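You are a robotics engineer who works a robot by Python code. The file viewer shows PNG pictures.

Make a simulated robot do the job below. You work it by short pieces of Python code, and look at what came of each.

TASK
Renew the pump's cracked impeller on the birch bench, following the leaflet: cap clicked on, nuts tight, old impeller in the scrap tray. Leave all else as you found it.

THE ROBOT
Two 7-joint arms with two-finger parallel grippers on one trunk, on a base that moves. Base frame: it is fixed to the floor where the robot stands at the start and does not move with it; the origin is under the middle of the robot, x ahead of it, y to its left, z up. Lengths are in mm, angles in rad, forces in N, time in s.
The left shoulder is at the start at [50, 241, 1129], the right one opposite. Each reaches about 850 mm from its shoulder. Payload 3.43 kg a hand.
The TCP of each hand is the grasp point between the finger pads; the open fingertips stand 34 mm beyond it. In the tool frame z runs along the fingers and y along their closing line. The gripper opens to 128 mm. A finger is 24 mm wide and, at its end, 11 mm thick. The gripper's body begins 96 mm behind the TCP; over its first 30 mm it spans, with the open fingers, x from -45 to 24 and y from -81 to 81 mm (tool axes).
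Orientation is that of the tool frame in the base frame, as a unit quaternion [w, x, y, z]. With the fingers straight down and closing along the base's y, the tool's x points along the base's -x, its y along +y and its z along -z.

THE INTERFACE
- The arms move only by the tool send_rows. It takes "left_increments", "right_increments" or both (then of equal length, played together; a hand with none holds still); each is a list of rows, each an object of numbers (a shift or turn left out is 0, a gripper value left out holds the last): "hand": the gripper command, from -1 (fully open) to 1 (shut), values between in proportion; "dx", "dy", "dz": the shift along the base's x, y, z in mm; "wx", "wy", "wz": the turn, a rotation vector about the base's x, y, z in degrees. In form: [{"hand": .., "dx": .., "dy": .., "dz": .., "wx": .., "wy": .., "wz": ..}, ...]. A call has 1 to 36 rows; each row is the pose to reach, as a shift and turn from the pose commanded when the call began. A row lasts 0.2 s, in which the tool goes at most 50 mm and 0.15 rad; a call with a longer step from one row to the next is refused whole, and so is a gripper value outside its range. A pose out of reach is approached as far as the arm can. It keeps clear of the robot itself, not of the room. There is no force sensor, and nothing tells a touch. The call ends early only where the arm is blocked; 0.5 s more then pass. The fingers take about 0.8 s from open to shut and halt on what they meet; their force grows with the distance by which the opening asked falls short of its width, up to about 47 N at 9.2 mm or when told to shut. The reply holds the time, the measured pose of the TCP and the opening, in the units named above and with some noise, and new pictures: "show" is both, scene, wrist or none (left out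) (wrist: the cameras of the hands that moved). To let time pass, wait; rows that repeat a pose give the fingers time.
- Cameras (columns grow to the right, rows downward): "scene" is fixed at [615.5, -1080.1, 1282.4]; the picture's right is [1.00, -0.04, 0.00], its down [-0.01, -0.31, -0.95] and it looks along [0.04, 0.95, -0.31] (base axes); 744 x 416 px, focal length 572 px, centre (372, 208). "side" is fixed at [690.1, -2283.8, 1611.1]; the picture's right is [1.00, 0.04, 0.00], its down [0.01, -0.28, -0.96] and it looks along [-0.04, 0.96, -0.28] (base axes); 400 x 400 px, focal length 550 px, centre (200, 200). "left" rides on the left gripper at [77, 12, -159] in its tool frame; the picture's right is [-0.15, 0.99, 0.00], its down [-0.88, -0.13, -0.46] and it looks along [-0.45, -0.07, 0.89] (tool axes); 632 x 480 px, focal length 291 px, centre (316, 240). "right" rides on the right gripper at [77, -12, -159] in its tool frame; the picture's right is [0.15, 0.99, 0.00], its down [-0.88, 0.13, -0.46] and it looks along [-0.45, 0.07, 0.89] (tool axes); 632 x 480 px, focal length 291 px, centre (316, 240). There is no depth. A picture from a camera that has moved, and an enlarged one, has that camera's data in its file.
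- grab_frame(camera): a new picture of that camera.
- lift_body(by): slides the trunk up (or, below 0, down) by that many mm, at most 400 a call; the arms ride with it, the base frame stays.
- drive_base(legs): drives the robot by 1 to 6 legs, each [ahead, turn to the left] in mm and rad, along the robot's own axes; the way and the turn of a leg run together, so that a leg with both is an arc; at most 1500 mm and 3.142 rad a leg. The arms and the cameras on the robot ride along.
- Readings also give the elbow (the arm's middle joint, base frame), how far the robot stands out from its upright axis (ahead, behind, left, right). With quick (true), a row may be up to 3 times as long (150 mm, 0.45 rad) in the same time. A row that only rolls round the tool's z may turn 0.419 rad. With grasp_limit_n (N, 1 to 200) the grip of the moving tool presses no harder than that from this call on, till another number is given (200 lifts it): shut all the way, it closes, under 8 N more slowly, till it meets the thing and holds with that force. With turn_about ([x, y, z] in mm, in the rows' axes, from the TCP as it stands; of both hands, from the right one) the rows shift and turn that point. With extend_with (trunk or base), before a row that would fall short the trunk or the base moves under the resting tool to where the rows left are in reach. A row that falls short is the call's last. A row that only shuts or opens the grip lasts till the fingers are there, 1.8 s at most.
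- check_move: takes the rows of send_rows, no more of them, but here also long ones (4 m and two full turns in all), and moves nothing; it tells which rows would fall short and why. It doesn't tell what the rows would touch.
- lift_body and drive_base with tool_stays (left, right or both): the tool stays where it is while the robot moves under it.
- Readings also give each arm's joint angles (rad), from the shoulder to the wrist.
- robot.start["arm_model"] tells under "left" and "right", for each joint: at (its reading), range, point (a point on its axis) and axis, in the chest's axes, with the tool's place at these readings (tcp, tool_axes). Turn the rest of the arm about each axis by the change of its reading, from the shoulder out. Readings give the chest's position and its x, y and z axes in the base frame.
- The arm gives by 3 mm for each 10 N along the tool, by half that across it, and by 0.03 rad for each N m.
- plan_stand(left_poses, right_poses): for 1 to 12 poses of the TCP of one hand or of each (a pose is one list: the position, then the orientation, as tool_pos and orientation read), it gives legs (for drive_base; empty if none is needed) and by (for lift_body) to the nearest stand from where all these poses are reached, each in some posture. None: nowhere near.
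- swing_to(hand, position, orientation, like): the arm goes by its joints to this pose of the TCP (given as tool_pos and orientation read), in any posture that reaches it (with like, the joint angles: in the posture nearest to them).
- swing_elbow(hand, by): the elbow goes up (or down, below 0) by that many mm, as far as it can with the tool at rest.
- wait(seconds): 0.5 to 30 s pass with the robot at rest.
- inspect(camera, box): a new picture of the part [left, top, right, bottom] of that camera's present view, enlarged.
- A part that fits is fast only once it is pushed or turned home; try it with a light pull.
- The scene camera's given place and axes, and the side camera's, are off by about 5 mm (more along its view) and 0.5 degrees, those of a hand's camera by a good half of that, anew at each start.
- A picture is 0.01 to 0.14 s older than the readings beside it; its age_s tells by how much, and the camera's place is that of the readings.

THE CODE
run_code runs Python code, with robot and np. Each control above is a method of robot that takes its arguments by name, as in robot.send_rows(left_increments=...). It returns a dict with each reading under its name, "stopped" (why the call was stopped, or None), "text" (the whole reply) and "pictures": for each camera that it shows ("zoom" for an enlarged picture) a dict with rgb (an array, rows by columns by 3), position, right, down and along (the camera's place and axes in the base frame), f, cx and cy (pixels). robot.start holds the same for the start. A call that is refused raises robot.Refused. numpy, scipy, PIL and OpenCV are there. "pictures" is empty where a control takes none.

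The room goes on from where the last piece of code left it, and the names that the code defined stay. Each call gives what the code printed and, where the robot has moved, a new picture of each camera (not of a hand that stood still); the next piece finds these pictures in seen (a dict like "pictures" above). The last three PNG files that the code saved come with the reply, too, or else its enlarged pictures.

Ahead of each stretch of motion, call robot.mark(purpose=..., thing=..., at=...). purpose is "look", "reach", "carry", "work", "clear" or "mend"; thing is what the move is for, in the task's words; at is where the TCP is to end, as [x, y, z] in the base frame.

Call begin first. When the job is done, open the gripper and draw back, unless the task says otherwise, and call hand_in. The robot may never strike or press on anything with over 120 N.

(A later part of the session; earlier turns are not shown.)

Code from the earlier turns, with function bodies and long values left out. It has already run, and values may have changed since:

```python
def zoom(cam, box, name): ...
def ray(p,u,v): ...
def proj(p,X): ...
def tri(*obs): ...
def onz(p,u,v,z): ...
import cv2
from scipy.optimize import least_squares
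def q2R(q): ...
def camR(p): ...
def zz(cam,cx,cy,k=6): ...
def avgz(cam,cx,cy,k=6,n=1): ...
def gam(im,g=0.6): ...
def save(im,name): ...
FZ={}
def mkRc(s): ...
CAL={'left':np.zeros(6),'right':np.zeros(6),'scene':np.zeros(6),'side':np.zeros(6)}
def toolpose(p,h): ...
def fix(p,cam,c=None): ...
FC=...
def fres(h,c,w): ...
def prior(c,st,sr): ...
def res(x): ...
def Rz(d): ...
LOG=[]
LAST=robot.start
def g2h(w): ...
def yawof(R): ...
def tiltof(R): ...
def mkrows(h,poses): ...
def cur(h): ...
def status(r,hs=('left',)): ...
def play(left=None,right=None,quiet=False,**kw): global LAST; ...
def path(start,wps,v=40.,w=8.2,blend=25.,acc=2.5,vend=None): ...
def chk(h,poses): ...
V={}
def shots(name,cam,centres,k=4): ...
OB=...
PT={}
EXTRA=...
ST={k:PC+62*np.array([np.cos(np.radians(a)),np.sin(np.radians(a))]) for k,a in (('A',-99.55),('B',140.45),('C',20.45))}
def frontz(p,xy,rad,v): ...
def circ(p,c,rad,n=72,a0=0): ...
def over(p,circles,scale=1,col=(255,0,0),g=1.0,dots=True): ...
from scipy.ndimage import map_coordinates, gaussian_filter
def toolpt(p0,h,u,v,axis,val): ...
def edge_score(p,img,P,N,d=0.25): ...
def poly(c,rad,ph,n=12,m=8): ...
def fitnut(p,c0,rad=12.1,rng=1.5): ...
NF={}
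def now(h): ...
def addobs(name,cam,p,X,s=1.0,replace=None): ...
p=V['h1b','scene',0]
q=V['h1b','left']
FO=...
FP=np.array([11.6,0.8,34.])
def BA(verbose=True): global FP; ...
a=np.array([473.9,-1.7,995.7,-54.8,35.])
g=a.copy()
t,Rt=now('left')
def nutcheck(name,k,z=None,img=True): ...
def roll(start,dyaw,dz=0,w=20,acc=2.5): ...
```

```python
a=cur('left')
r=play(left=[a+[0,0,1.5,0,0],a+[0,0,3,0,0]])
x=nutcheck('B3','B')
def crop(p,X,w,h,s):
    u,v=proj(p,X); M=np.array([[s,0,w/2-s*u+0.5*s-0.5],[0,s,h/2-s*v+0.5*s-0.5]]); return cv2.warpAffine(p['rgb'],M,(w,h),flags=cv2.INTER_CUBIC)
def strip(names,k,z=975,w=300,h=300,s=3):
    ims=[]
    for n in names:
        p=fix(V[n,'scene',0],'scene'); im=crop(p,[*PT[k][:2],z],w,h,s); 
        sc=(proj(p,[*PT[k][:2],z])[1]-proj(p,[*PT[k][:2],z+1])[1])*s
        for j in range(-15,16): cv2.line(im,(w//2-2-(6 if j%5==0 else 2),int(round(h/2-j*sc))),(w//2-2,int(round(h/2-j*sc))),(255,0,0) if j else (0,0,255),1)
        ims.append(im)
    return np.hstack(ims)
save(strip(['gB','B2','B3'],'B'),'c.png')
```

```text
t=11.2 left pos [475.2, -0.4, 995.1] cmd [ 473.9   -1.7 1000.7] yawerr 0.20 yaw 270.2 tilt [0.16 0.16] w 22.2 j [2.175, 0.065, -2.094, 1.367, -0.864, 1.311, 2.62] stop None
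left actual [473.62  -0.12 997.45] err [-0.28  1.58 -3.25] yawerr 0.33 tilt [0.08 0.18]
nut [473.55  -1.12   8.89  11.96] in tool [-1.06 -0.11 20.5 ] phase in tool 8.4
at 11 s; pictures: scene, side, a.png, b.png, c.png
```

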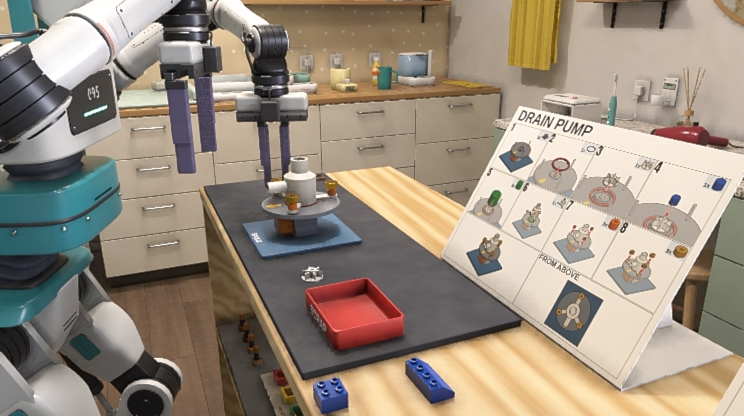

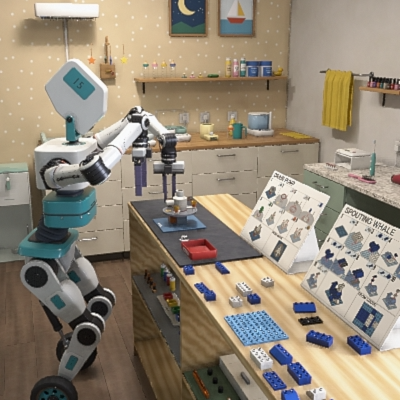

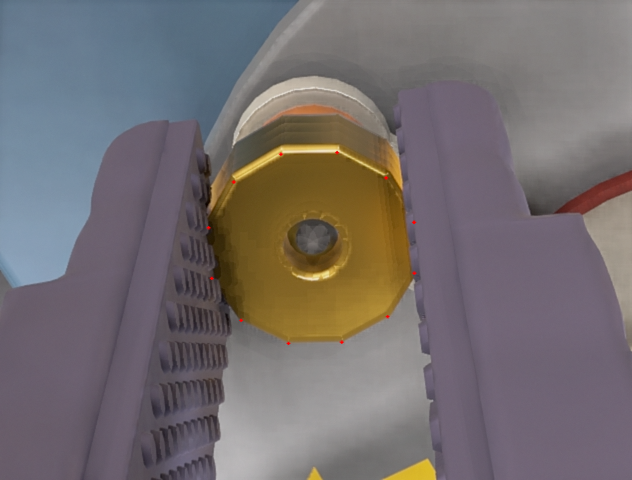

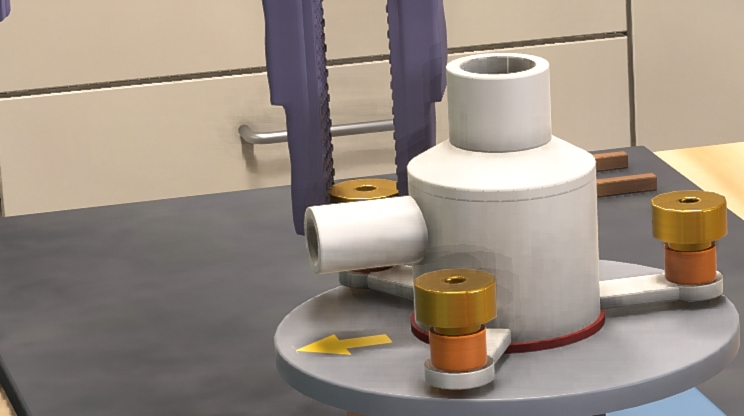

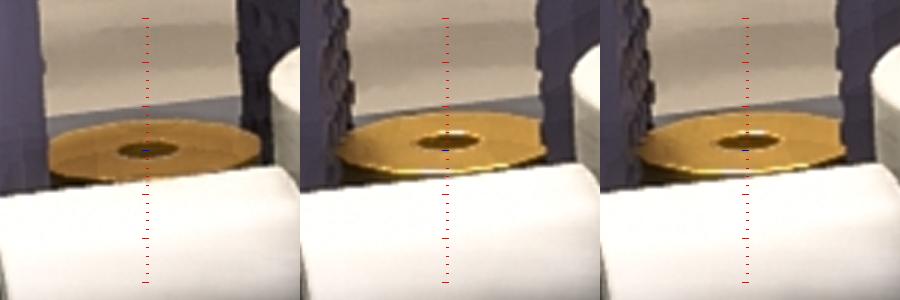

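```python
print(LAST['text'])
a=cur('left')
for y1 in (290,305,320,335,350):
    print(y1,end=' '); chk('left',[[a[0],a[1],997,y,0] for y in np.linspace(a[3],y1,6)])
for y0 in (-50,-60,-66,-72):
    print(y0,end=' '); chk('left',[[a[0],a[1],997,y,0] for y in np.linspace(a[3],y0,20)])
```

```text
time_s: 11.2
left_tool_pos: [475.2, -0.4, 995.1]
left_orientation: [0.0, 0.705, 0.71, 0.002]
left_grip_width: 22.2
left_joint angles: [2.175, 0.065, -2.094, 1.367, -0.864, 1.311, 2.62]
left_elbow: [311.0, 243.6, 1297.6]
right_tool_pos: [384.8, -214.7, 1100.4]
right_orientation: [-0.001, 0.0, 1.0, -0.001]
right_grip_width: 127.9
right_joint angles: [1.871, 0.822, -1.248, 1.873, -1.182, 2.011, -1.969]
right_elbow: [262.5, -455.6, 1202.6]
left joints allow a turn about the tool's z of: [5.76, -0.698]
trunk travel left (down, up): [-300.0, 101.0]
robot x, y, heading: [-2.2, -3.5, -0.004]
stands out: [539.0, 280.0, 312.0, 523.0]
chest position: [0.6, 0.7, 1127.9]
chest axes: [[1.0, 0.0, -0.0009], [0.0, 1.0, -0.0003], [0.0009, 0.0003, 1.0]]
290 every row is in reach
305 every row is in reach
320 left hand would fall short: row 6 (row 6: joint 3, 7 at its end (1 is at the shoulder); short by 2.0 mm and 0.105 rad; another posture of the arm reaches the last pose; with extend_with the robot looks for a place from which the rows are in reach)
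335 left hand would fall short: row 5, 6 (row 5: joint 3, 7 at its end (1 is at the shoulder); short by 2.0 mm and 0.14 rad; another posture of the arm reaches the last pose; with extend_with the robot looks for a place from which the rows are in reach)
350 left hand would fall short: row 4, 5, 6 (row 4: joint 3, 7 at its end (1 is at the shoulder); short by 1.0 mm and 0.087 rad; another posture of the arm reaches the last pose; with extend_with the robot looks for a place from which the rows are in reach)
-50 every row is in reach
-60 every row is in reach
-66 left hand would fall short: row 20 (row 20: joint 7 at its end (1 is at the shoulder); short by 0.0 mm and 0.052 rad; another posture of the arm reaches the last pose; with extend_with the robot looks for a place from which the rows are in reach)
-72 left hand would fall short: row 20 (row 20: joint 7 at its end (1 is at the shoulder); short by 1.0 mm and 0.157 rad; another posture of the arm reaches the last pose; with extend_with the robot looks for a place from which the rows are in reach)
at 11 s; pictures: scene, side
```

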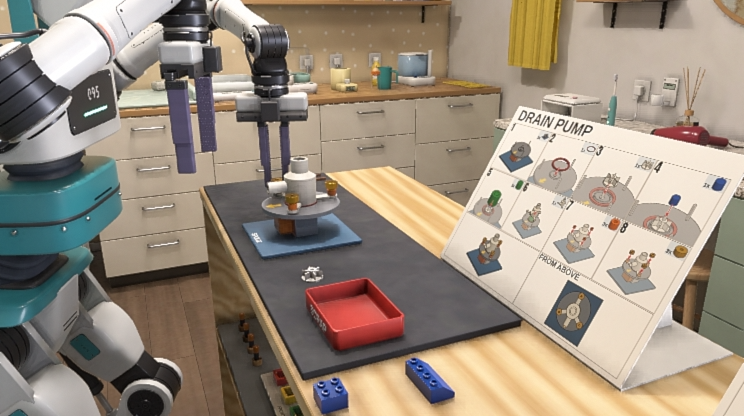

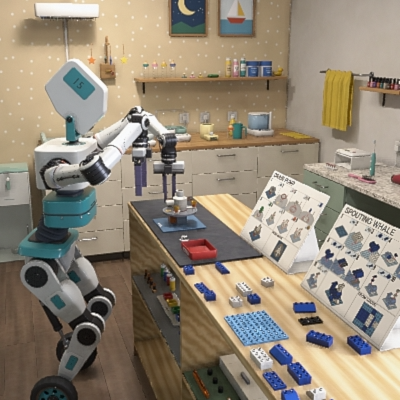

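```python
now('right')
for e in LOG: print(e[0],e[2]['right_tool_pos'],e[2]['right_orientation'],e[2]['chest position'],e[2]['right_elbow'],e[2]['right_joint angles'],e[2]['robot x, y, heading'])
```

```text
right actual [ 383.68 -214.6  1099.33] err [ 0.48  1.4  -0.97] yawerr -0.07 tilt [-0.05 -0.04]
2.8 [383.2, -216.1, 1100.2] [0.0, 0.0, 1.0, -0.001] [-0.2, -0.2, 1127.3] [262.5, -455.6, 1202.6] [1.873, 0.822, -1.248, 1.871, -1.18, 2.012, -1.969] [-2.2, -3.5, -0.004]
4.2 [383.2, -216.1, 1100.3] [0.0, 0.0, 1.0, -0.001] [-0.2, -0.2, 1127.3] [262.5, -455.6, 1202.6] [1.873, 0.822, -1.248, 1.871, -1.18, 2.012, -1.969] [-2.2, -3.5, -0.004]
6.7 [382.9, -216.2, 1100.4] [0.0, 0.0, 1.0, -0.001] [-0.3, -0.8, 1127.8] [262.5, -455.6, 1202.6] [1.871, 0.822, -1.248, 1.873, -1.182, 2.011, -1.969] [-2.2, -3.5, -0.004]
10.7 [383.4, -215.8, 1100.2] [0.0, 0.0, 1.0, -0.001] [0.2, 0.8, 1128.0] [262.5, -455.6, 1202.6] [1.871, 0.822, -1.248, 1.873, -1.182, 2.011, -1.969] [-2.2, -3.5, -0.004]
11.2 [384.8, -214.7, 1100.4] [-0.001, 0.0, 1.0, -0.001] [0.6, 0.7, 1127.9] [262.5, -455.6, 1202.6] [1.871, 0.822, -1.248, 1.873, -1.182, 2.011, -1.969] [-2.2, -3.5, -0.004]
at 11 s; pictures: none, as the robot has not moved
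```

```python
def regrip(yaw,z,opening=31,xy=None,w=22):
    a=cur('left'); rows=[]
    if abs(a[2]-z)>0.3: a[2]=z; rows.append(a.copy())
    a[4]=opening; rows.append(a.copy())
    e=a.copy(); e[3]=yaw
    if xy is not None: e[:2]=xy
    rows+=path(a,[e],w=w); g=e.copy(); g[4]=0; rows.append(g)
    return rows
def nutz(name,k):
    o=shots(name,'scene',[[*ST[k],970]],k=6); return o[0]
rows=regrip(-58,997.0,xy=[473.7,-1.6])
e=rows[-1]
rows+=path(e,[e+[0,0,2.5,60,0],e+[0,0,3.0,180,0]],w=20)
r=play(left=rows)
t,Rt=now('left'); nutz('B4','B')
x=nutcheck('B4','B')
save(strip(['gB','B2','B4'],'B'),'c.png')
```

```text
t=19.3 left pos [474.6, -1.4, 997.1] cmd [ 473.7   -1.6 1000. ] yawerr 0.10 yaw 122.0 tilt [ 0.04 -0.16] w 23.3 j [1.95, 0.15, -1.761, 1.361, -1.178, 1.525, 0.155] stop None
left actual [476.76  -1.61 998.16] err [ 3.06 -0.01 -1.84] yawerr -0.04 tilt [ 0.04 -0.18]
left actual [476.76  -1.61 998.16] err [ 3.06 -0.01 -1.84] yawerr -0.04 tilt [ 0.04 -0.18]
nut [477.1   -2.11   7.56  11.89] in tool [ 0.54 -0.05 20.5 ] phase in tool 5.6
at 19 s; pictures: scene, left, side, a.png, b.png, c.png
```

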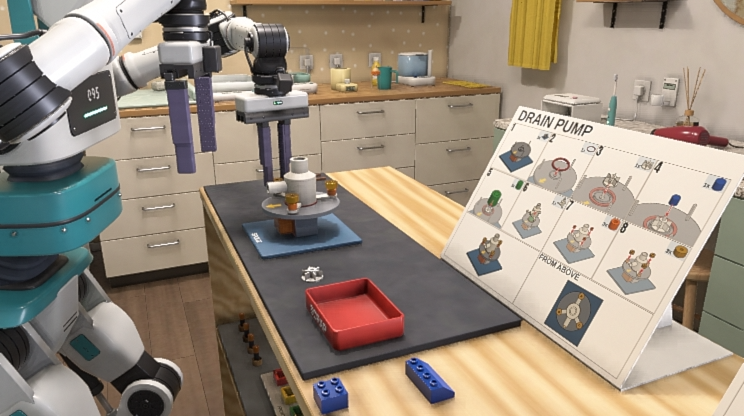

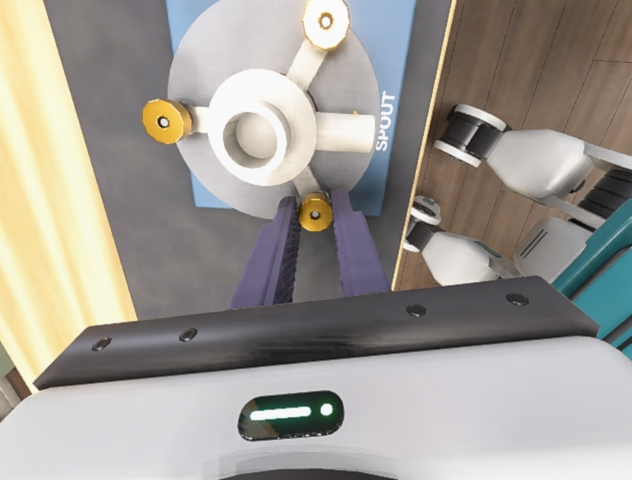

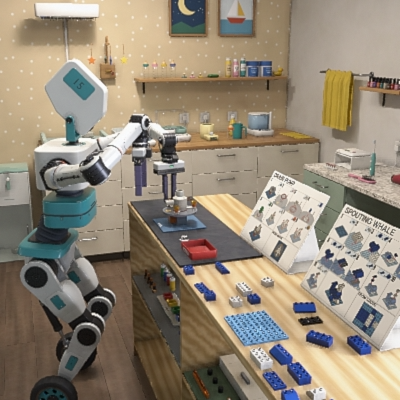

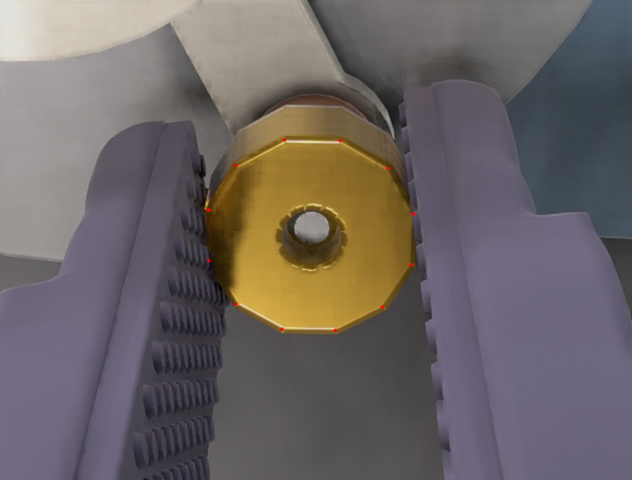

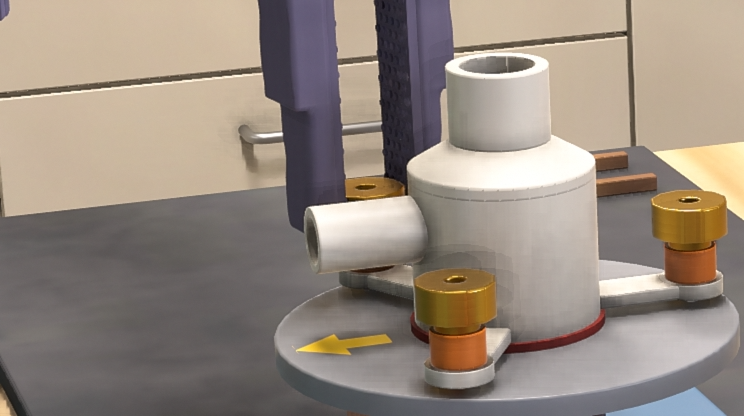

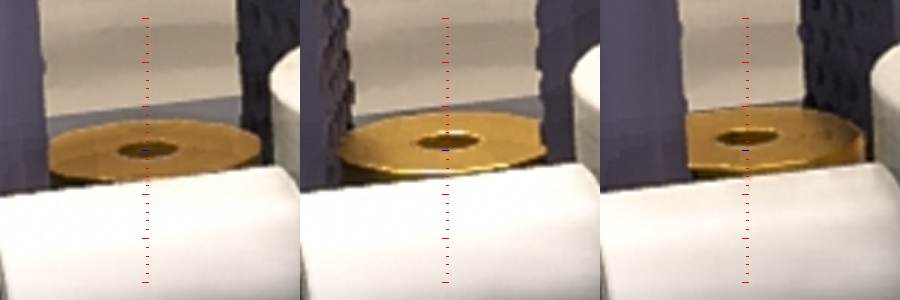

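```python
r=play(left=roll(cur('left'),178,0.7))
x=nutcheck('B5','B')
save(strip(['gB','B2','B4','B5'],'B'),'c.png')
```

```text
t=22.1 left pos [473.8, -0.4, 997.4] cmd [ 473.7   -1.6 1000.7] yawerr -0.26 yaw 300.0 tilt [ 0.24 -0.27] w 22.2 j [2.297, -0.016, -2.281, 1.368, -0.641, 1.206, 3.012] stop None
left actual [472.49  -0.58 999.82] err [-1.21  1.02 -0.88] yawerr -0.10 tilt [ 0.19 -0.41]
nut [472.54  -0.59  21.21  12.27] in tool [ 0.12  0.05 20.5 ] phase in tool 21.3
at 22 s; pictures: scene, left, side, a.png, b.png, c.png
```

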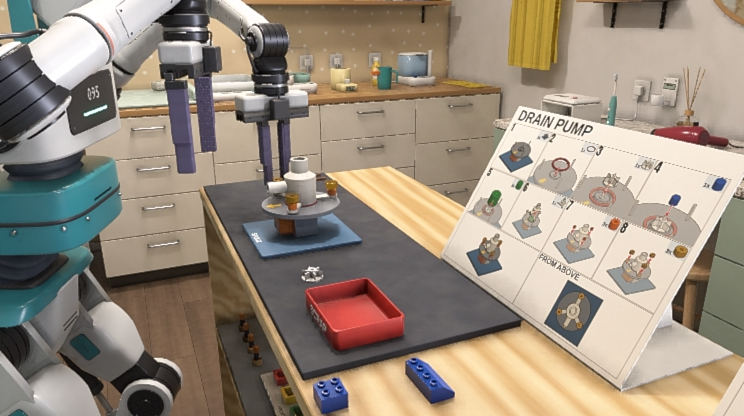

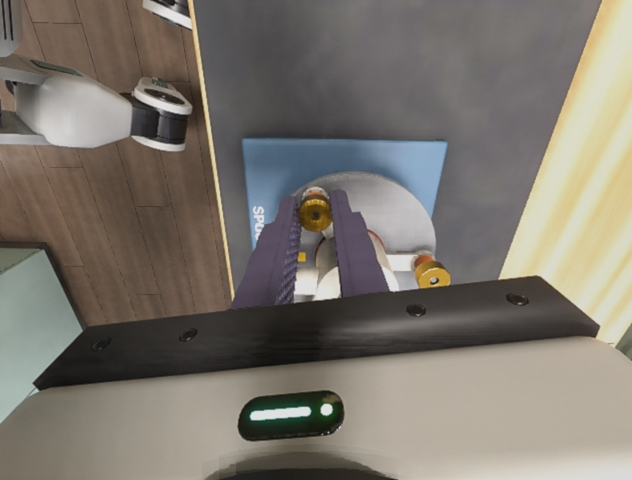

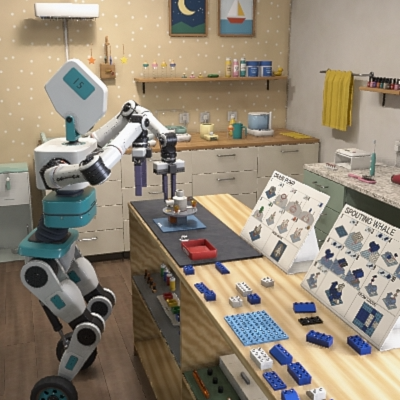

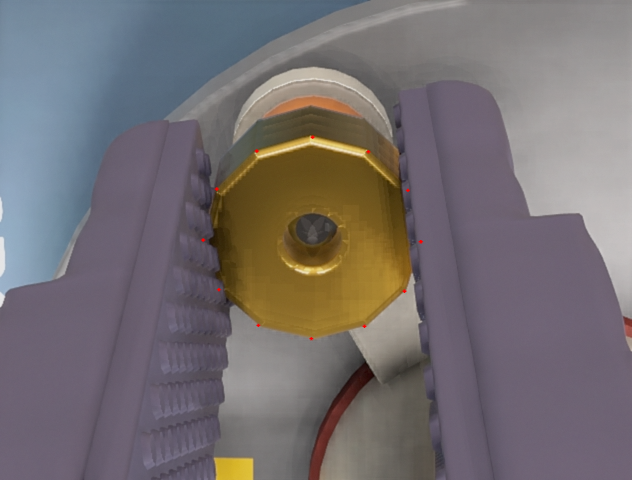

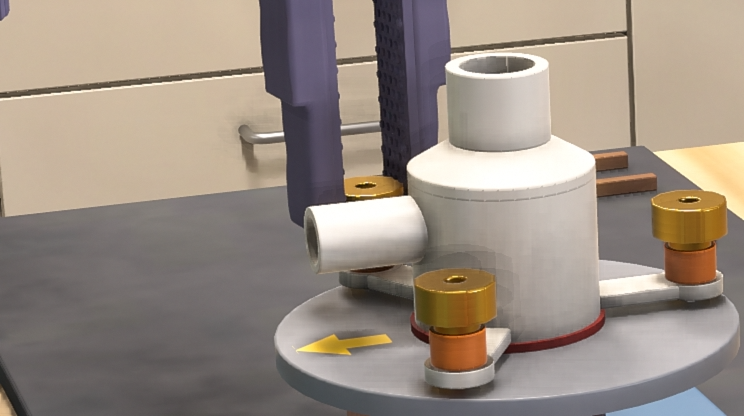

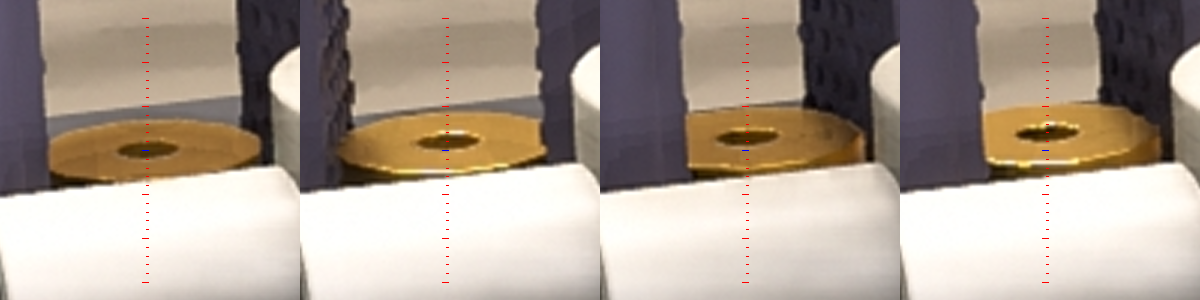

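```python
def holez(p,k,z0=973,z1=992):
    p=fix(p,'scene'); img=gaussian_filter(p['rgb'].astype(float),(.6,.6,0)); best=[]
    zs_=np.arange(z0,z1,0.05)
    a=np.linspace(0,2*np.pi,24,endpoint=False); U=np.stack([np.cos(a),np.sin(a),0*a],1)
    def samp(P,ch):
        uv=proj(p,P)-.5; return map_coordinates(img[...,ch],[uv[:,1],uv[:,0]],order=1)
    for z in zs_:
        c=np.r_[PT[k][:2],z]
        inn=np.vstack([c+U*1.0,c+U*2.2]); out=np.vstack([c+U*6.5,c+U*8.])
        best.append(np.mean(samp(out,0)-samp(out,2))-np.mean(samp(inn,0)-samp(inn,2))+0.5*(np.mean(samp(out,0))-np.mean(samp(inn,0))))
    i=int(np.argmax(best)); return round(zs_[i],2),round(best[i])
print([holez(V[n,'scene',0],'B') for n in ('gB','B2','B4','B5')])
def stroke(y0,y1,zg,pull=3.0,xy=None):
    rows=regrip(y0,zg,xy=xy); e=rows[-1]
    rows+=path(e,[e+[0,0,pull,80,0],e+[0,0,pull+(y1-y0)/360,y1-y0,0]],w=22)
    return rows
r=play(left=stroke(-53.8,276.2,998.0))
now('left'); print(holez(nutz('B6','B'),'B'))
save(strip(['gB','B2','B5','B6'],'B'),'c.png')
```

```text
[(np.float64(974.85), 61), (np.float64(975.9), 89), (np.float64(976.2), 49), (np.float64(976.85), 97)]
t=32.0 left pos [475.0, -1.5, 996.9] cmd [ 473.7   -1.6 1001.9] yawerr 0.29 yaw 276.2 tilt [ 0.01 -0.16] w 22.2 j [2.25, 0.021, -2.201, 1.365, -0.735, 1.253, 2.656] stop None
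left actual [473.25   0.01 999.91] err [-0.45  1.61 -2.01] yawerr 0.25 tilt [ 0.1  -0.09]
(np.float64(977.75), 125)
at 32 s; pictures: scene, left, side, c.png
```

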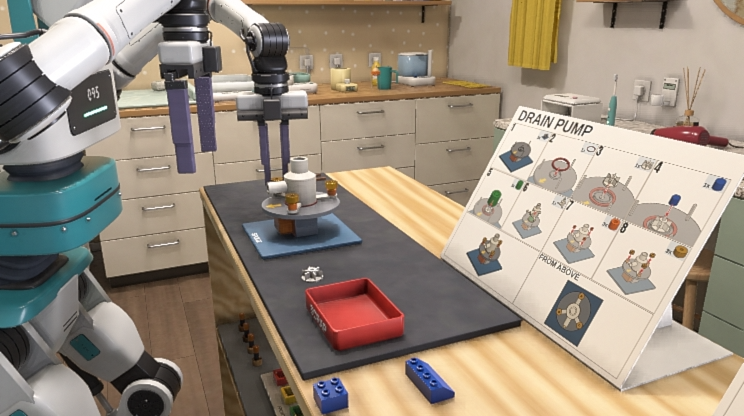

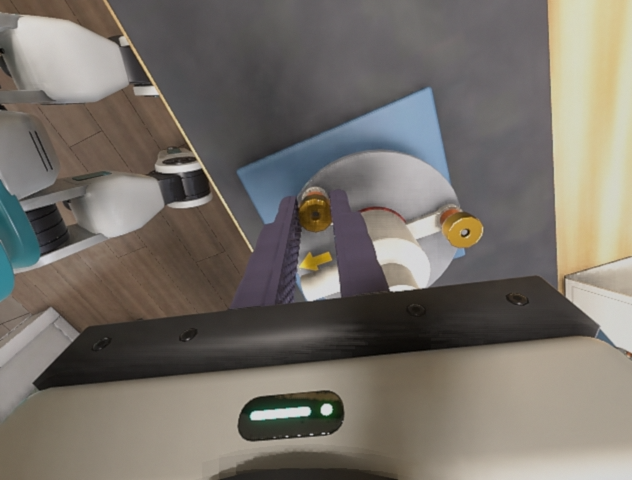

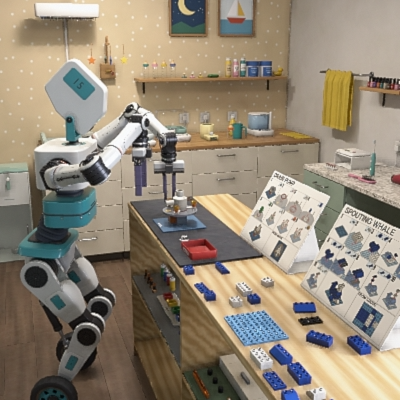

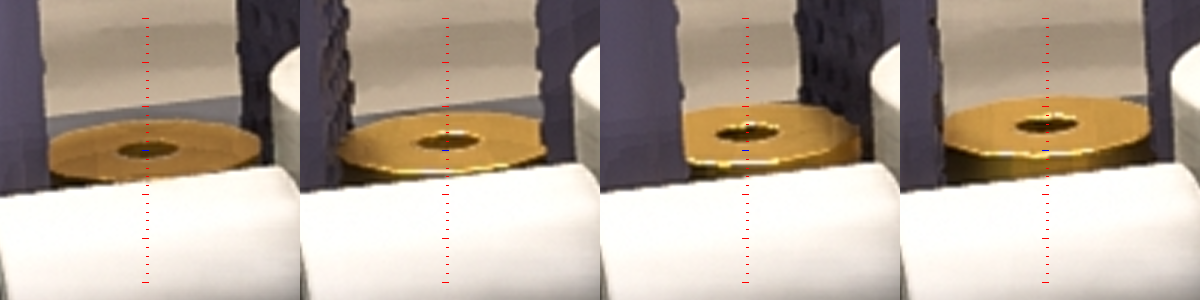

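```python
HZ={'B':[974.85,975.9,976.85,977.75]}
for i in range(3):
    zg=998.0+(HZ['B'][-1]-976.85)
    r=play(left=stroke(-53.8,276.2,zg))
    if r['stopped']: break
    z,sc=holez(nutz('B%d'%(7+i),'B'),'B'); HZ['B'].append(z); print(z,sc)
    if not 0.55<z-HZ['B'][-2]<1.3: break
save(strip(['B6']+['B%d'%(7+j) for j in range(i+1)],'B'),'c.png')
```

```text
t=41.5 left pos [473.5, -0.4, 1000.4] cmd [ 473.7   -1.6 1002.8] yawerr 0.12 yaw 276.2 tilt [-0.01  0.16] w 23.6 j [2.246, 0.017, -2.197, 1.356, -0.737, 1.264, 2.655] stop None
978.75 133
t=51.4 left pos [474.3, -0.3, 1002.8] cmd [ 473.7   -1.6 1003.8] yawerr 0.29 yaw 276.2 tilt [-0.31 -0.18] w 23.5 j [2.246, 0.026, -2.19, 1.349, -0.733, 1.276, 2.651] stop None
983.05 130
at 51 s; pictures: scene, left, side, c.png
```

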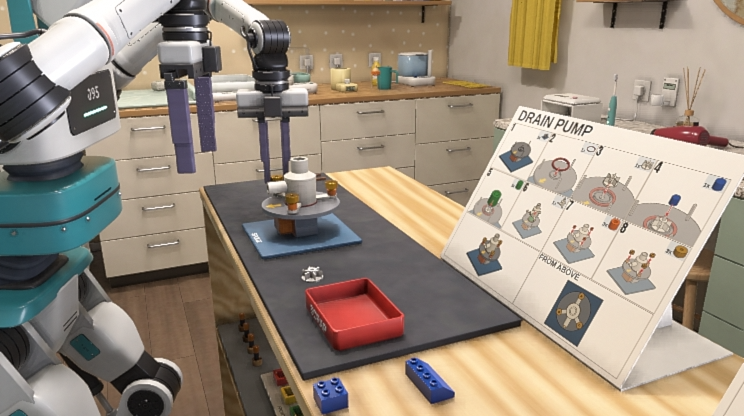

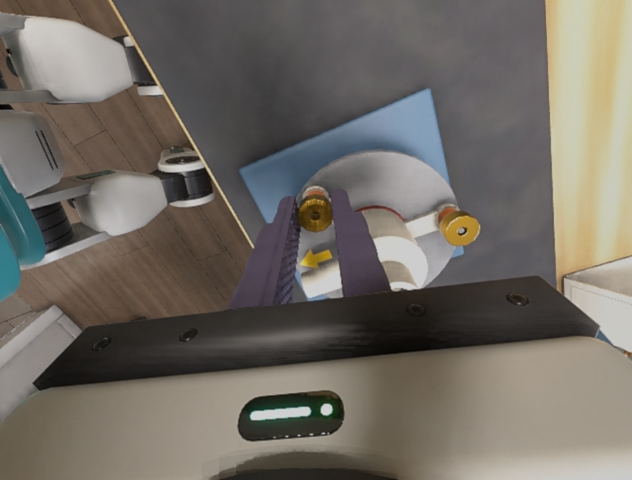

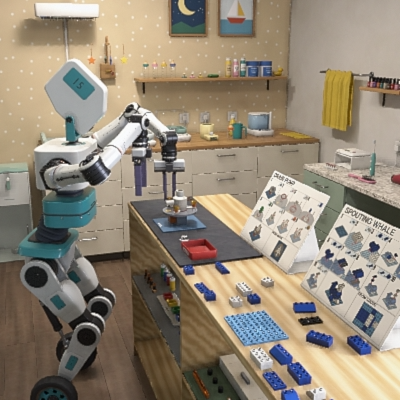

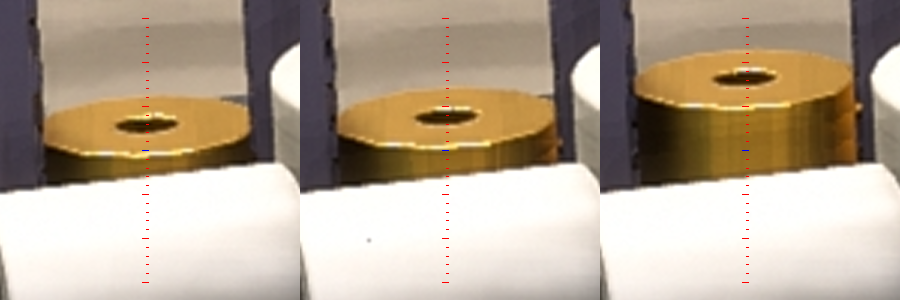

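```python
o=shots('m','scene',[PT['pl1']+[30,0,0],PT['imp']+[0,0,-6]],k=6)
a=crop(fix(o[0],'scene'),PT['pl1'],600,400,4); b=crop(fix(o[1],'scene'),PT['imp']+[0,0,-6],600,400,4)
save(np.hstack([gam(a,.8),b]),'a.png')
p=fix(o[0],'scene'); print('px/mm plate',(proj(p,PT['pl1']-[0,0,1])-proj(p,PT['pl1']))*4)
p=fix(o[1],'scene'); print('px/mm imp',(proj(p,PT['imp']-[0,0,1])-proj(p,PT['imp']))*4,(proj(p,PT['imp']+[1,0,0])-proj(p,PT['imp']))*4,(proj(p,PT['imp']-[0,1,0])-proj(p,PT['imp']))*4)
```

```text
px/mm plate [ 0.94 12.54]
px/mm imp [ 0.6  13.38] [14.69 -0.37] [-0.82  6.14]
at 51 s; pictures: a.png
```

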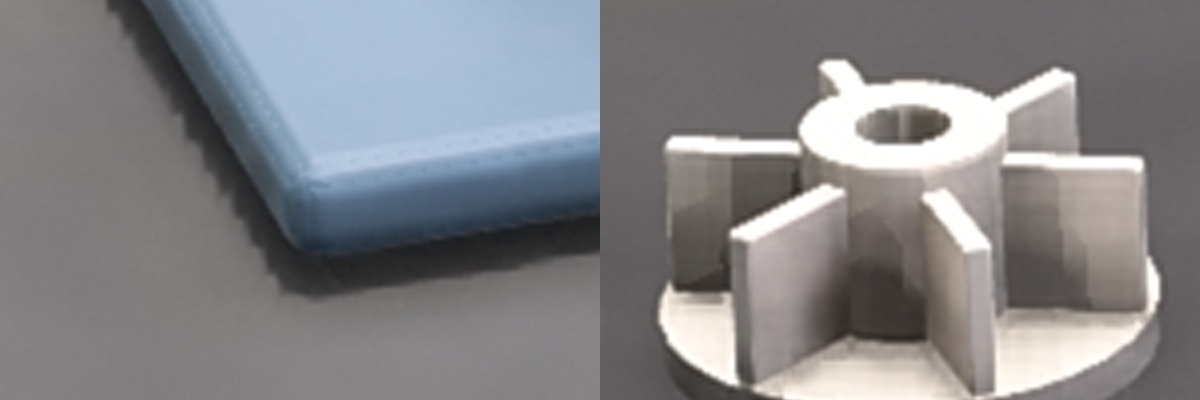

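```python
PC=np.array([522.0,-41.1]); UA=np.radians(20.45); UU=np.array([np.cos(UA),np.sin(UA)]); VV=np.array([-np.sin(UA),np.cos(UA)])
def bench(u,v): return PC+u*UU+v*VV
ST={k:PT[k][:2].copy() for k in 'ABC'}
PARK={'nutB':bench(-55,135),'nutA':bench(0,135),'nutC':bench(55,135),'spB':bench(-55,185),'spA':bench(0,185),'spC':bench(55,185)}
P=PARK['nutB']; a=cur('left')
rows=path(a,[[a[0],a[1],1028,262,0],[*P,985,170,0],[*P,922,112,0],[*P,908.3,111,0]],v=22,blend=[12,35,6],acc=3)
print(len(rows)); chk('left',rows)
robot.mark(purpose='carry',thing='first nut',at=[*P,908])
r=play(left=rows)
t,Rt=now('left')
o=shots('pB','left',[[*P,887]],k=6); o2=shots('pB','scene',[[*P,887]],k=6)
save(np.hstack([gam(o[0]['rgb'],.8)[32:448],o2[0]['rgb'][:,100:640]]),'a.png')
```

```text
24
every row is in reach
t=56.5 left pos [424.1, 66.2, 908.8] cmd [423.3  66.2 908.3] yawerr -0.06 yaw 111.0 tilt [-0.03  0.16] w 23.5 j [1.915, 0.387, -1.925, 1.789, -1.299, 1.302, 0.101] stop None
left actual [422.88  67.21 910.21] err [-0.42  1.03  1.91] yawerr -0.15 tilt [-0.1   0.21]
at 56 s; pictures: scene, left, side, a.png
```

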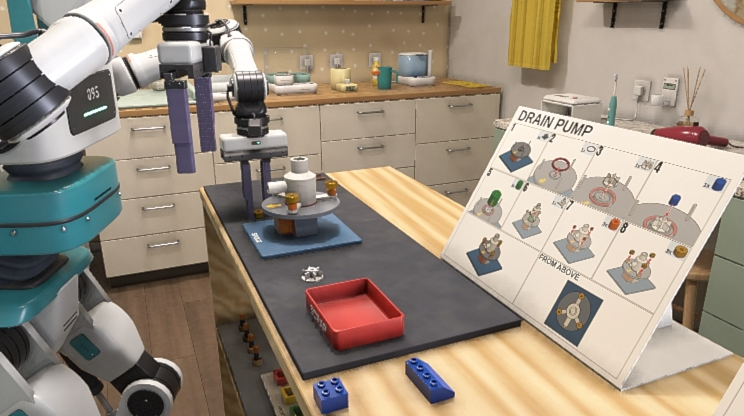

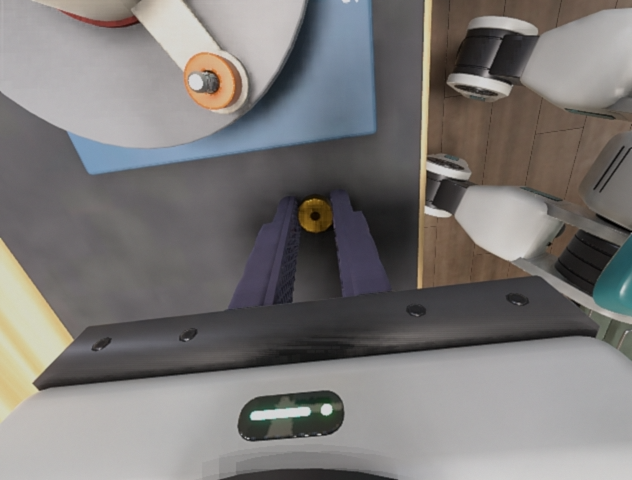

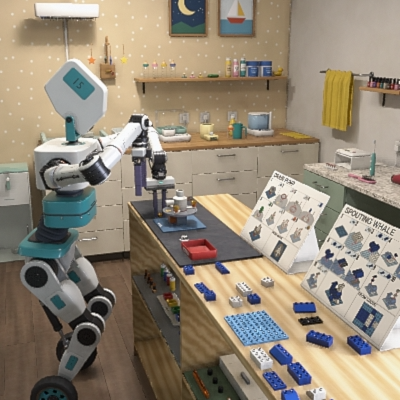

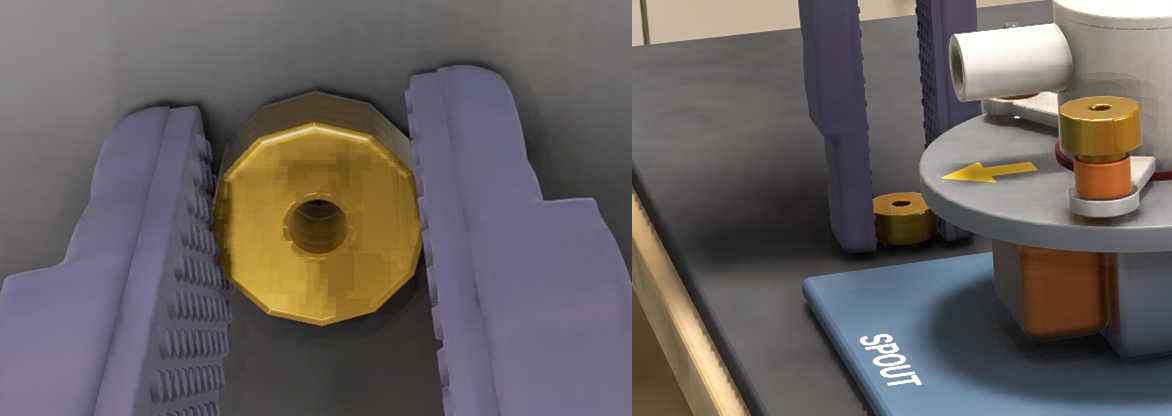

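```python
PT['pB']=np.r_[P,888]
def holez2(p,xy,z0,z1):
    PT['_']=np.r_[xy,0]; z=holez(p,'_',z0,z1); del PT['_']; return z
del PT['pB']
print(holez2(V['pB','scene',0],P,880,896))
o=shots('pB2','left',[[*ST['B'],962]],k=5); save(o[0]['rgb'],'a.png')
for k in 'CA':
    for y0,y1 in ((-54.6,275.4),(-64,295),(-75,305),(-84.6,245.4)):
        print(k,y0,y1,end=' '); a=cur('left')
        chk('left',[[a[0],a[1],1000,60,30],[*ST[k],1040,0,30],[*ST[k],996,y0,30]]+[[*ST[k],996,y,30] for y in np.linspace(y0,y1,14)[1:]])
```

```text
(np.float64(888.85), 104)
C -54.6 275.4 left hand would fall short: row 3, 4 (row 3: joint 7 at its end (1 is at the shoulder); short by 17.0 mm and 0.367 rad; another posture of the arm reaches the last pose; with extend_with the robot looks for a place from which the rows are in reach)
C -64 295 left hand would fall short: row 3, 4 (row 3: joint 7 at its end (1 is at the shoulder); short by 21.0 mm and 0.541 rad; another posture of the arm reaches the last pose; with extend_with the robot looks for a place from which the rows are in reach)
C -75 305 left hand would fall short: row 3, 4, 5 (row 3: joint 7 at its end (1 is at the shoulder); short by 24.0 mm and 0.716 rad; another posture of the arm reaches the last pose; with extend_with the robot looks for a place from which the rows are in reach)
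C -84.6 245.4 left hand would fall short: row 3, 4, 5 (row 3: joint 7 at its end (1 is at the shoulder); short by 26.0 mm and 0.89 rad; another posture of the arm reaches the last pose; with extend_with the robot looks for a place from which the rows are in reach)
A -54.6 275.4 left hand would fall short: row 2, 3 (row 2: the arm would meet the robot's body; short by 4.0 mm and 0.017 rad; another posture of the arm reaches the last pose; with extend_with the robot looks for a place from which the rows are in reach)
A -64 295 left hand would fall short: row 2, 3, 4 (row 2: the arm would meet the robot's body; short by 4.0 mm and 0.017 rad; another posture of the arm reaches the last pose; with extend_with the robot looks for a place from which the rows are in reach)
A -75 305 left hand would fall short: row 2, 3, 4, 16 (row 2: the arm would meet the robot's body; short by 4.0 mm and 0.017 rad; another posture of the arm reaches the last pose; with extend_with the robot looks for a place from which the rows are in reach)
A -84.6 245.4 left hand would fall short: row 2, 3, 4 (row 2: the arm would meet the robot's body; short by 4.0 mm and 0.017 rad; another posture of the arm reaches the last pose; with extend_with the robot looks for a place from which the rows are in reach)
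at 56 s; pictures: scene, side, a.png
```

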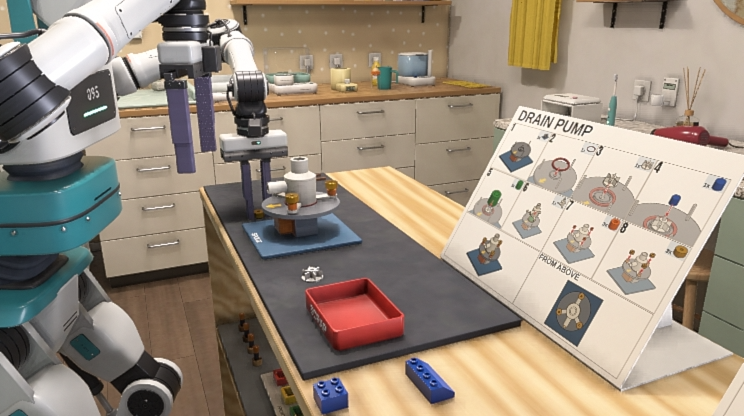

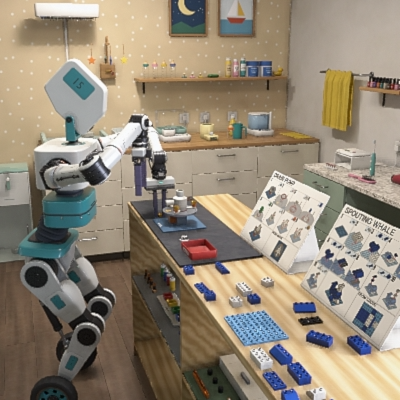

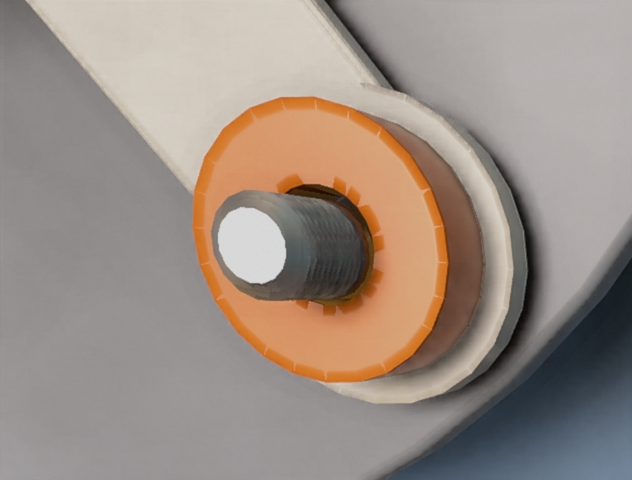

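```python
def chq(h,poses):
    r=robot.check_move(**{h+'_increments':mkrows(h,poses)}); return r['text'][:150]
k='C'
for y0,y1 in ((-24.6,305.4),(-30,315),(-35,325)):
    a=cur('left')
    print(k,y0,y1,chq('left',[[a[0],a[1],1000,80,30],[540,30,1040,40,30],[*ST[k],1020,y0+20,30],[*ST[k],996,y0,30]]+[[*ST[k],996,y,30] for y in np.linspace(y0,y1,14)[1:]]+[[*ST[k],996,y,30] for y in np.linspace(y1,y0,14)[1:]]))
```

```text
C -24.6 305.4 every row is in reach
C -30 315 every row is in reach
C -35 325 left hand would fall short: row 17 (row 17: the arm would meet the robot's body; short by 1.0 mm and 0.122 rad; another posture of the arm reaches the
at 56 s; pictures: scene, side
```

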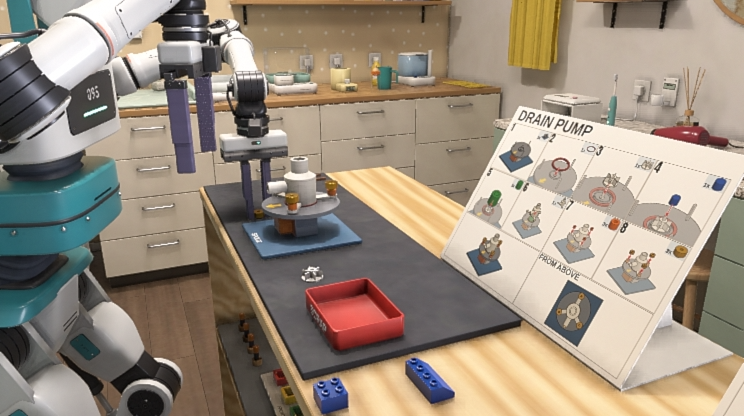

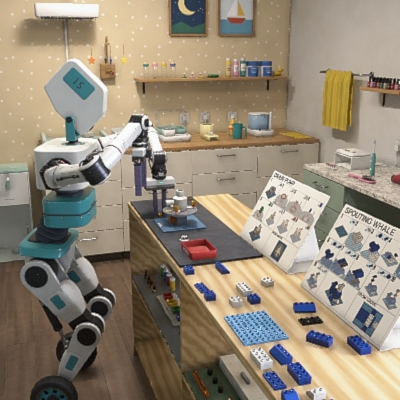

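```python
ZMAT=874.8
PLACED={'nutB':cur('left')}
a=cur('left'); a[4]=33
robot.mark(purpose='reach',thing='second nut',at=[580.1,-19.8,996])
rows=[a]+path(a,[[a[0],a[1],945,100,33],[470,62,1015,62,33],[555,40,1034,15,33],[580.1,-19.8,1030,-22,33],[580.1,-19.8,996,-24.6,33]],v=24,blend=[15,30,30,12],acc=3)
print(len(rows))
r=play(left=rows)
def nutlook(name,k,ztool=21.):
    t,Rt=now('left'); z=t[2]-ztool
    o=shots(name,'left',[[t[0],t[1],z]],k=6); p=fix(o[0],'left')
    x=fitnut(p,[t[0],t[1],z],rng=2.5); d=np.r_[x[:2],z]-t
    print('nut',x,'offset world',d[:2],'in tool',Rt.T@d,'phase in tool %.1f'%((x[2]-yawof(Rt))%30))
    im=over(p,[([x[0],x[1],z],x[3],12,x[2])],1,g=.8)
    o=shots(name,'scene',[[t[0],t[1],z-5]],k=6)
    save(np.hstack([im[32:448,60:572],o[0]['rgb'][:,140:600]]),'a.png')
    return x,d
x,d=nutlook('gC','C'); print(holez(V['gC','scene',0],'C'))
```

```text
22
t=61.8 left pos [580.2, -18.5, 994.6] cmd [580.1 -19.8 996. ] yawerr 0.23 yaw -24.6 tilt [-0.11  0.02] w 33.7 j [1.782, -0.187, -1.649, 0.532, -1.363, 1.691, -2.843] stop None
left actual [579.79 -19.69 997.13] err [-0.31  0.11  1.13] yawerr 0.19 tilt [-0.02  0.07]
nut [580.06 -20.22  23.59  12.  ] offset world [ 0.27 -0.53] in tool [-0.49 -0.39 21.  ] phase in tool 18.0
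(np.float64(973.0), 32)
at 62 s; pictures: scene, left, side, a.png
```

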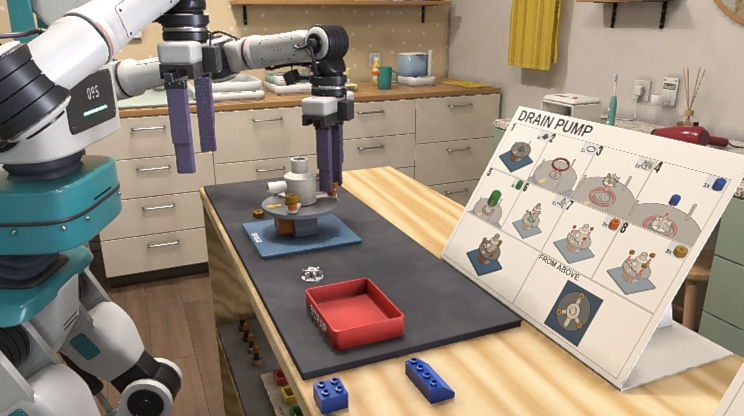

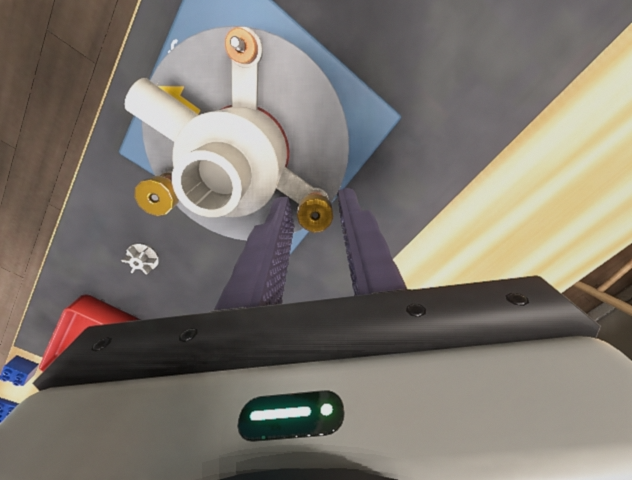

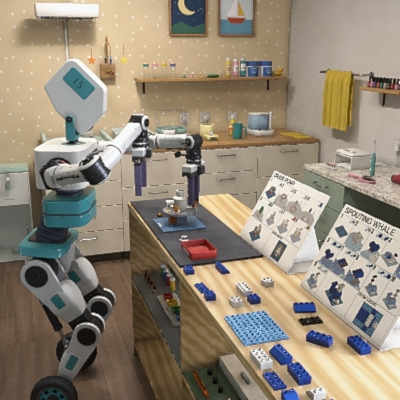

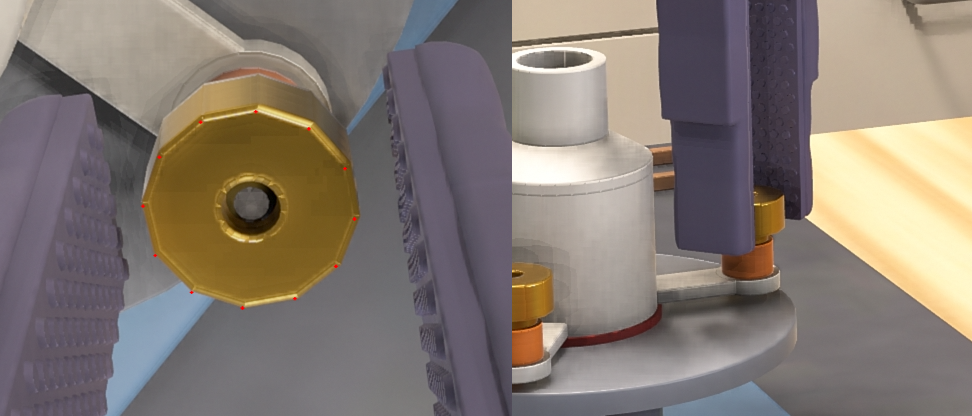

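```python
XY={'B':np.array([473.7,-1.6]),'C':np.array([580.2,-20.1])}
robot.mark(purpose='work',thing='second nut',at=[*XY['C'],1003])
def first_stroke(k,y0,y1):
    a=cur('left'); a[:2]=XY[k]; a[4]=0
    rows=[a]+[a+[0,0,0,d,0] for d in (3,9,18)]
    s=rows[-1]; e=s.copy(); e[3]=y1; e[2]+=0.9
    n=int(np.ceil((y1-s[3])/22+1.0)); w=np.ones(n); w[0]=.65; w[-1]=.3; w[-2]=.75; f=np.cumsum(w)/w.sum()
    while (y1-s[3])/w.sum()>23.5:
        n+=1; w=np.ones(n); w[0]=.65; w[-1]=.3; w[-2]=.75; f=np.cumsum(w)/w.sum()
    return rows+[s+(e-s)*q for q in f]
def stroke2(y0,y1,pull=0.):
    a=cur('left'); rows=regrip(y0,a[2]); e=rows[-1]
    return rows+path(e,[e+[0,0,pull+.22,80,0],e+[0,0,pull+(y1-y0)/360,y1-y0,0]],w=22)
HZ['C']=[974.85]
for i in range(4):
    r=play(left=first_stroke('C',-24.6,305.4) if i==0 else stroke2(-24.6,305.4))
    if r['stopped']: break
    z,sc=holez(nutz('C%d'%i,'C'),'C'); HZ['C'].append(z); print(z,sc)
    if not 0.5<z-HZ['C'][-2]<1.4: break
save(strip(['C%d'%j for j in range(i+1)],'C'),'c.png')
```

```text
t=66.5 left pos [580.5, -17.7, 996.3] cmd [580.2 -20.1 996.9] yawerr -0.02 yaw 305.4 tilt [0. 0.] w 23.7 j [1.845, -0.206, -1.878, 0.518, -1.126, 1.632, 2.883] stop None
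975.55 31
t=76.3 left pos [579.6, -19.8, 996.6] cmd [580.2 -20.1 997.8] yawerr -0.07 yaw 305.4 tilt [-0.   -0.26] w 21.9 j [1.862, -0.213, -1.923, 0.513, -1.072, 1.625, 2.875] stop None
976.5 20
t=85.9 left pos [580.9, -19.6, 997.8] cmd [580.2 -20.1 998.7] yawerr 0.09 yaw 305.4 tilt [0. 0.] w 23.3 j [1.841, -0.204, -1.852, 0.522, -1.15, 1.639, 2.89] stop None
977.5 29
t=95.5 left pos [580.1, -19.4, 999.8] cmd [580.2 -20.1 999.6] yawerr 0.09 yaw 305.4 tilt [ 0.1  -0.05] w 23.7 j [1.864, -0.209, -1.906, 0.518, -1.089, 1.63, 2.882] stop None
978.35 20
at 95 s; pictures: scene, left, side, c.png
```

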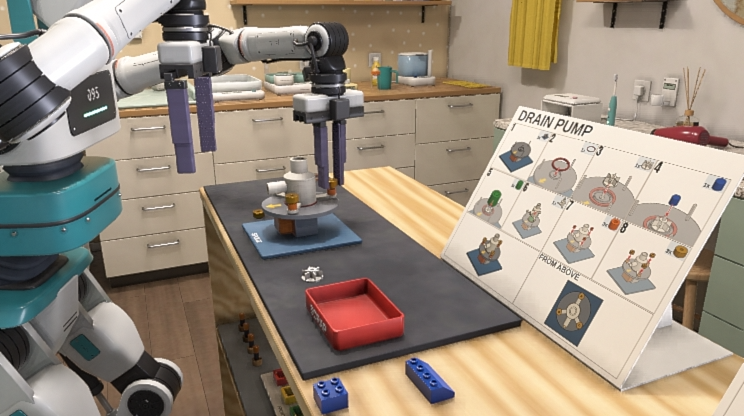

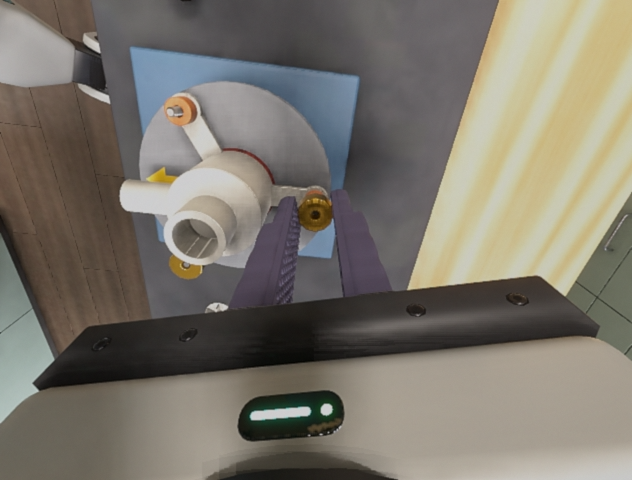

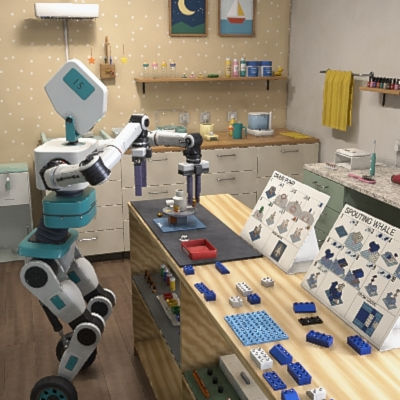

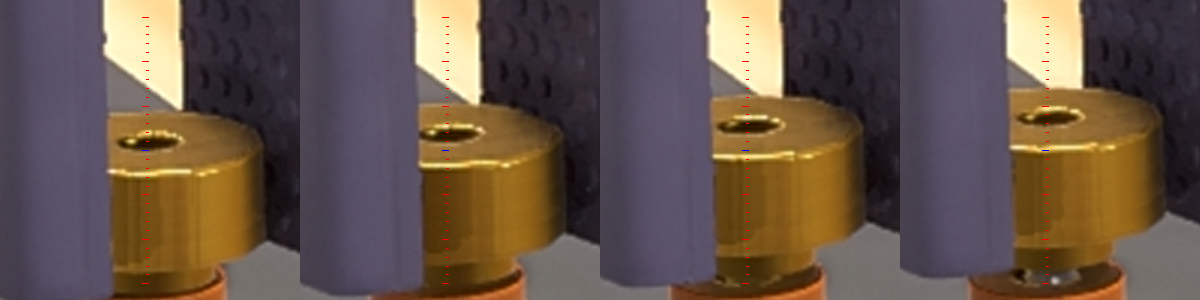

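```python
r=play(left=stroke2(-24.6,145.4,3.0))
z,sc=holez(nutz('C4','C'),'C'); print(z,sc)
save(strip(['C3','C4'],'C',z=972,h=400),'c.png')
```

```text
t=103.2 left pos [580.2, -19.3, 999.7] cmd [ 580.2  -20.1 1003.1] yawerr -0.09 yaw 145.4 tilt [-0.29 -0.15] w 22.1 j [1.81, -0.201, -1.733, 0.51, -1.271, 1.677, 0.101] stop None
973.9 53
at 103 s; pictures: scene, left, side, c.png
```

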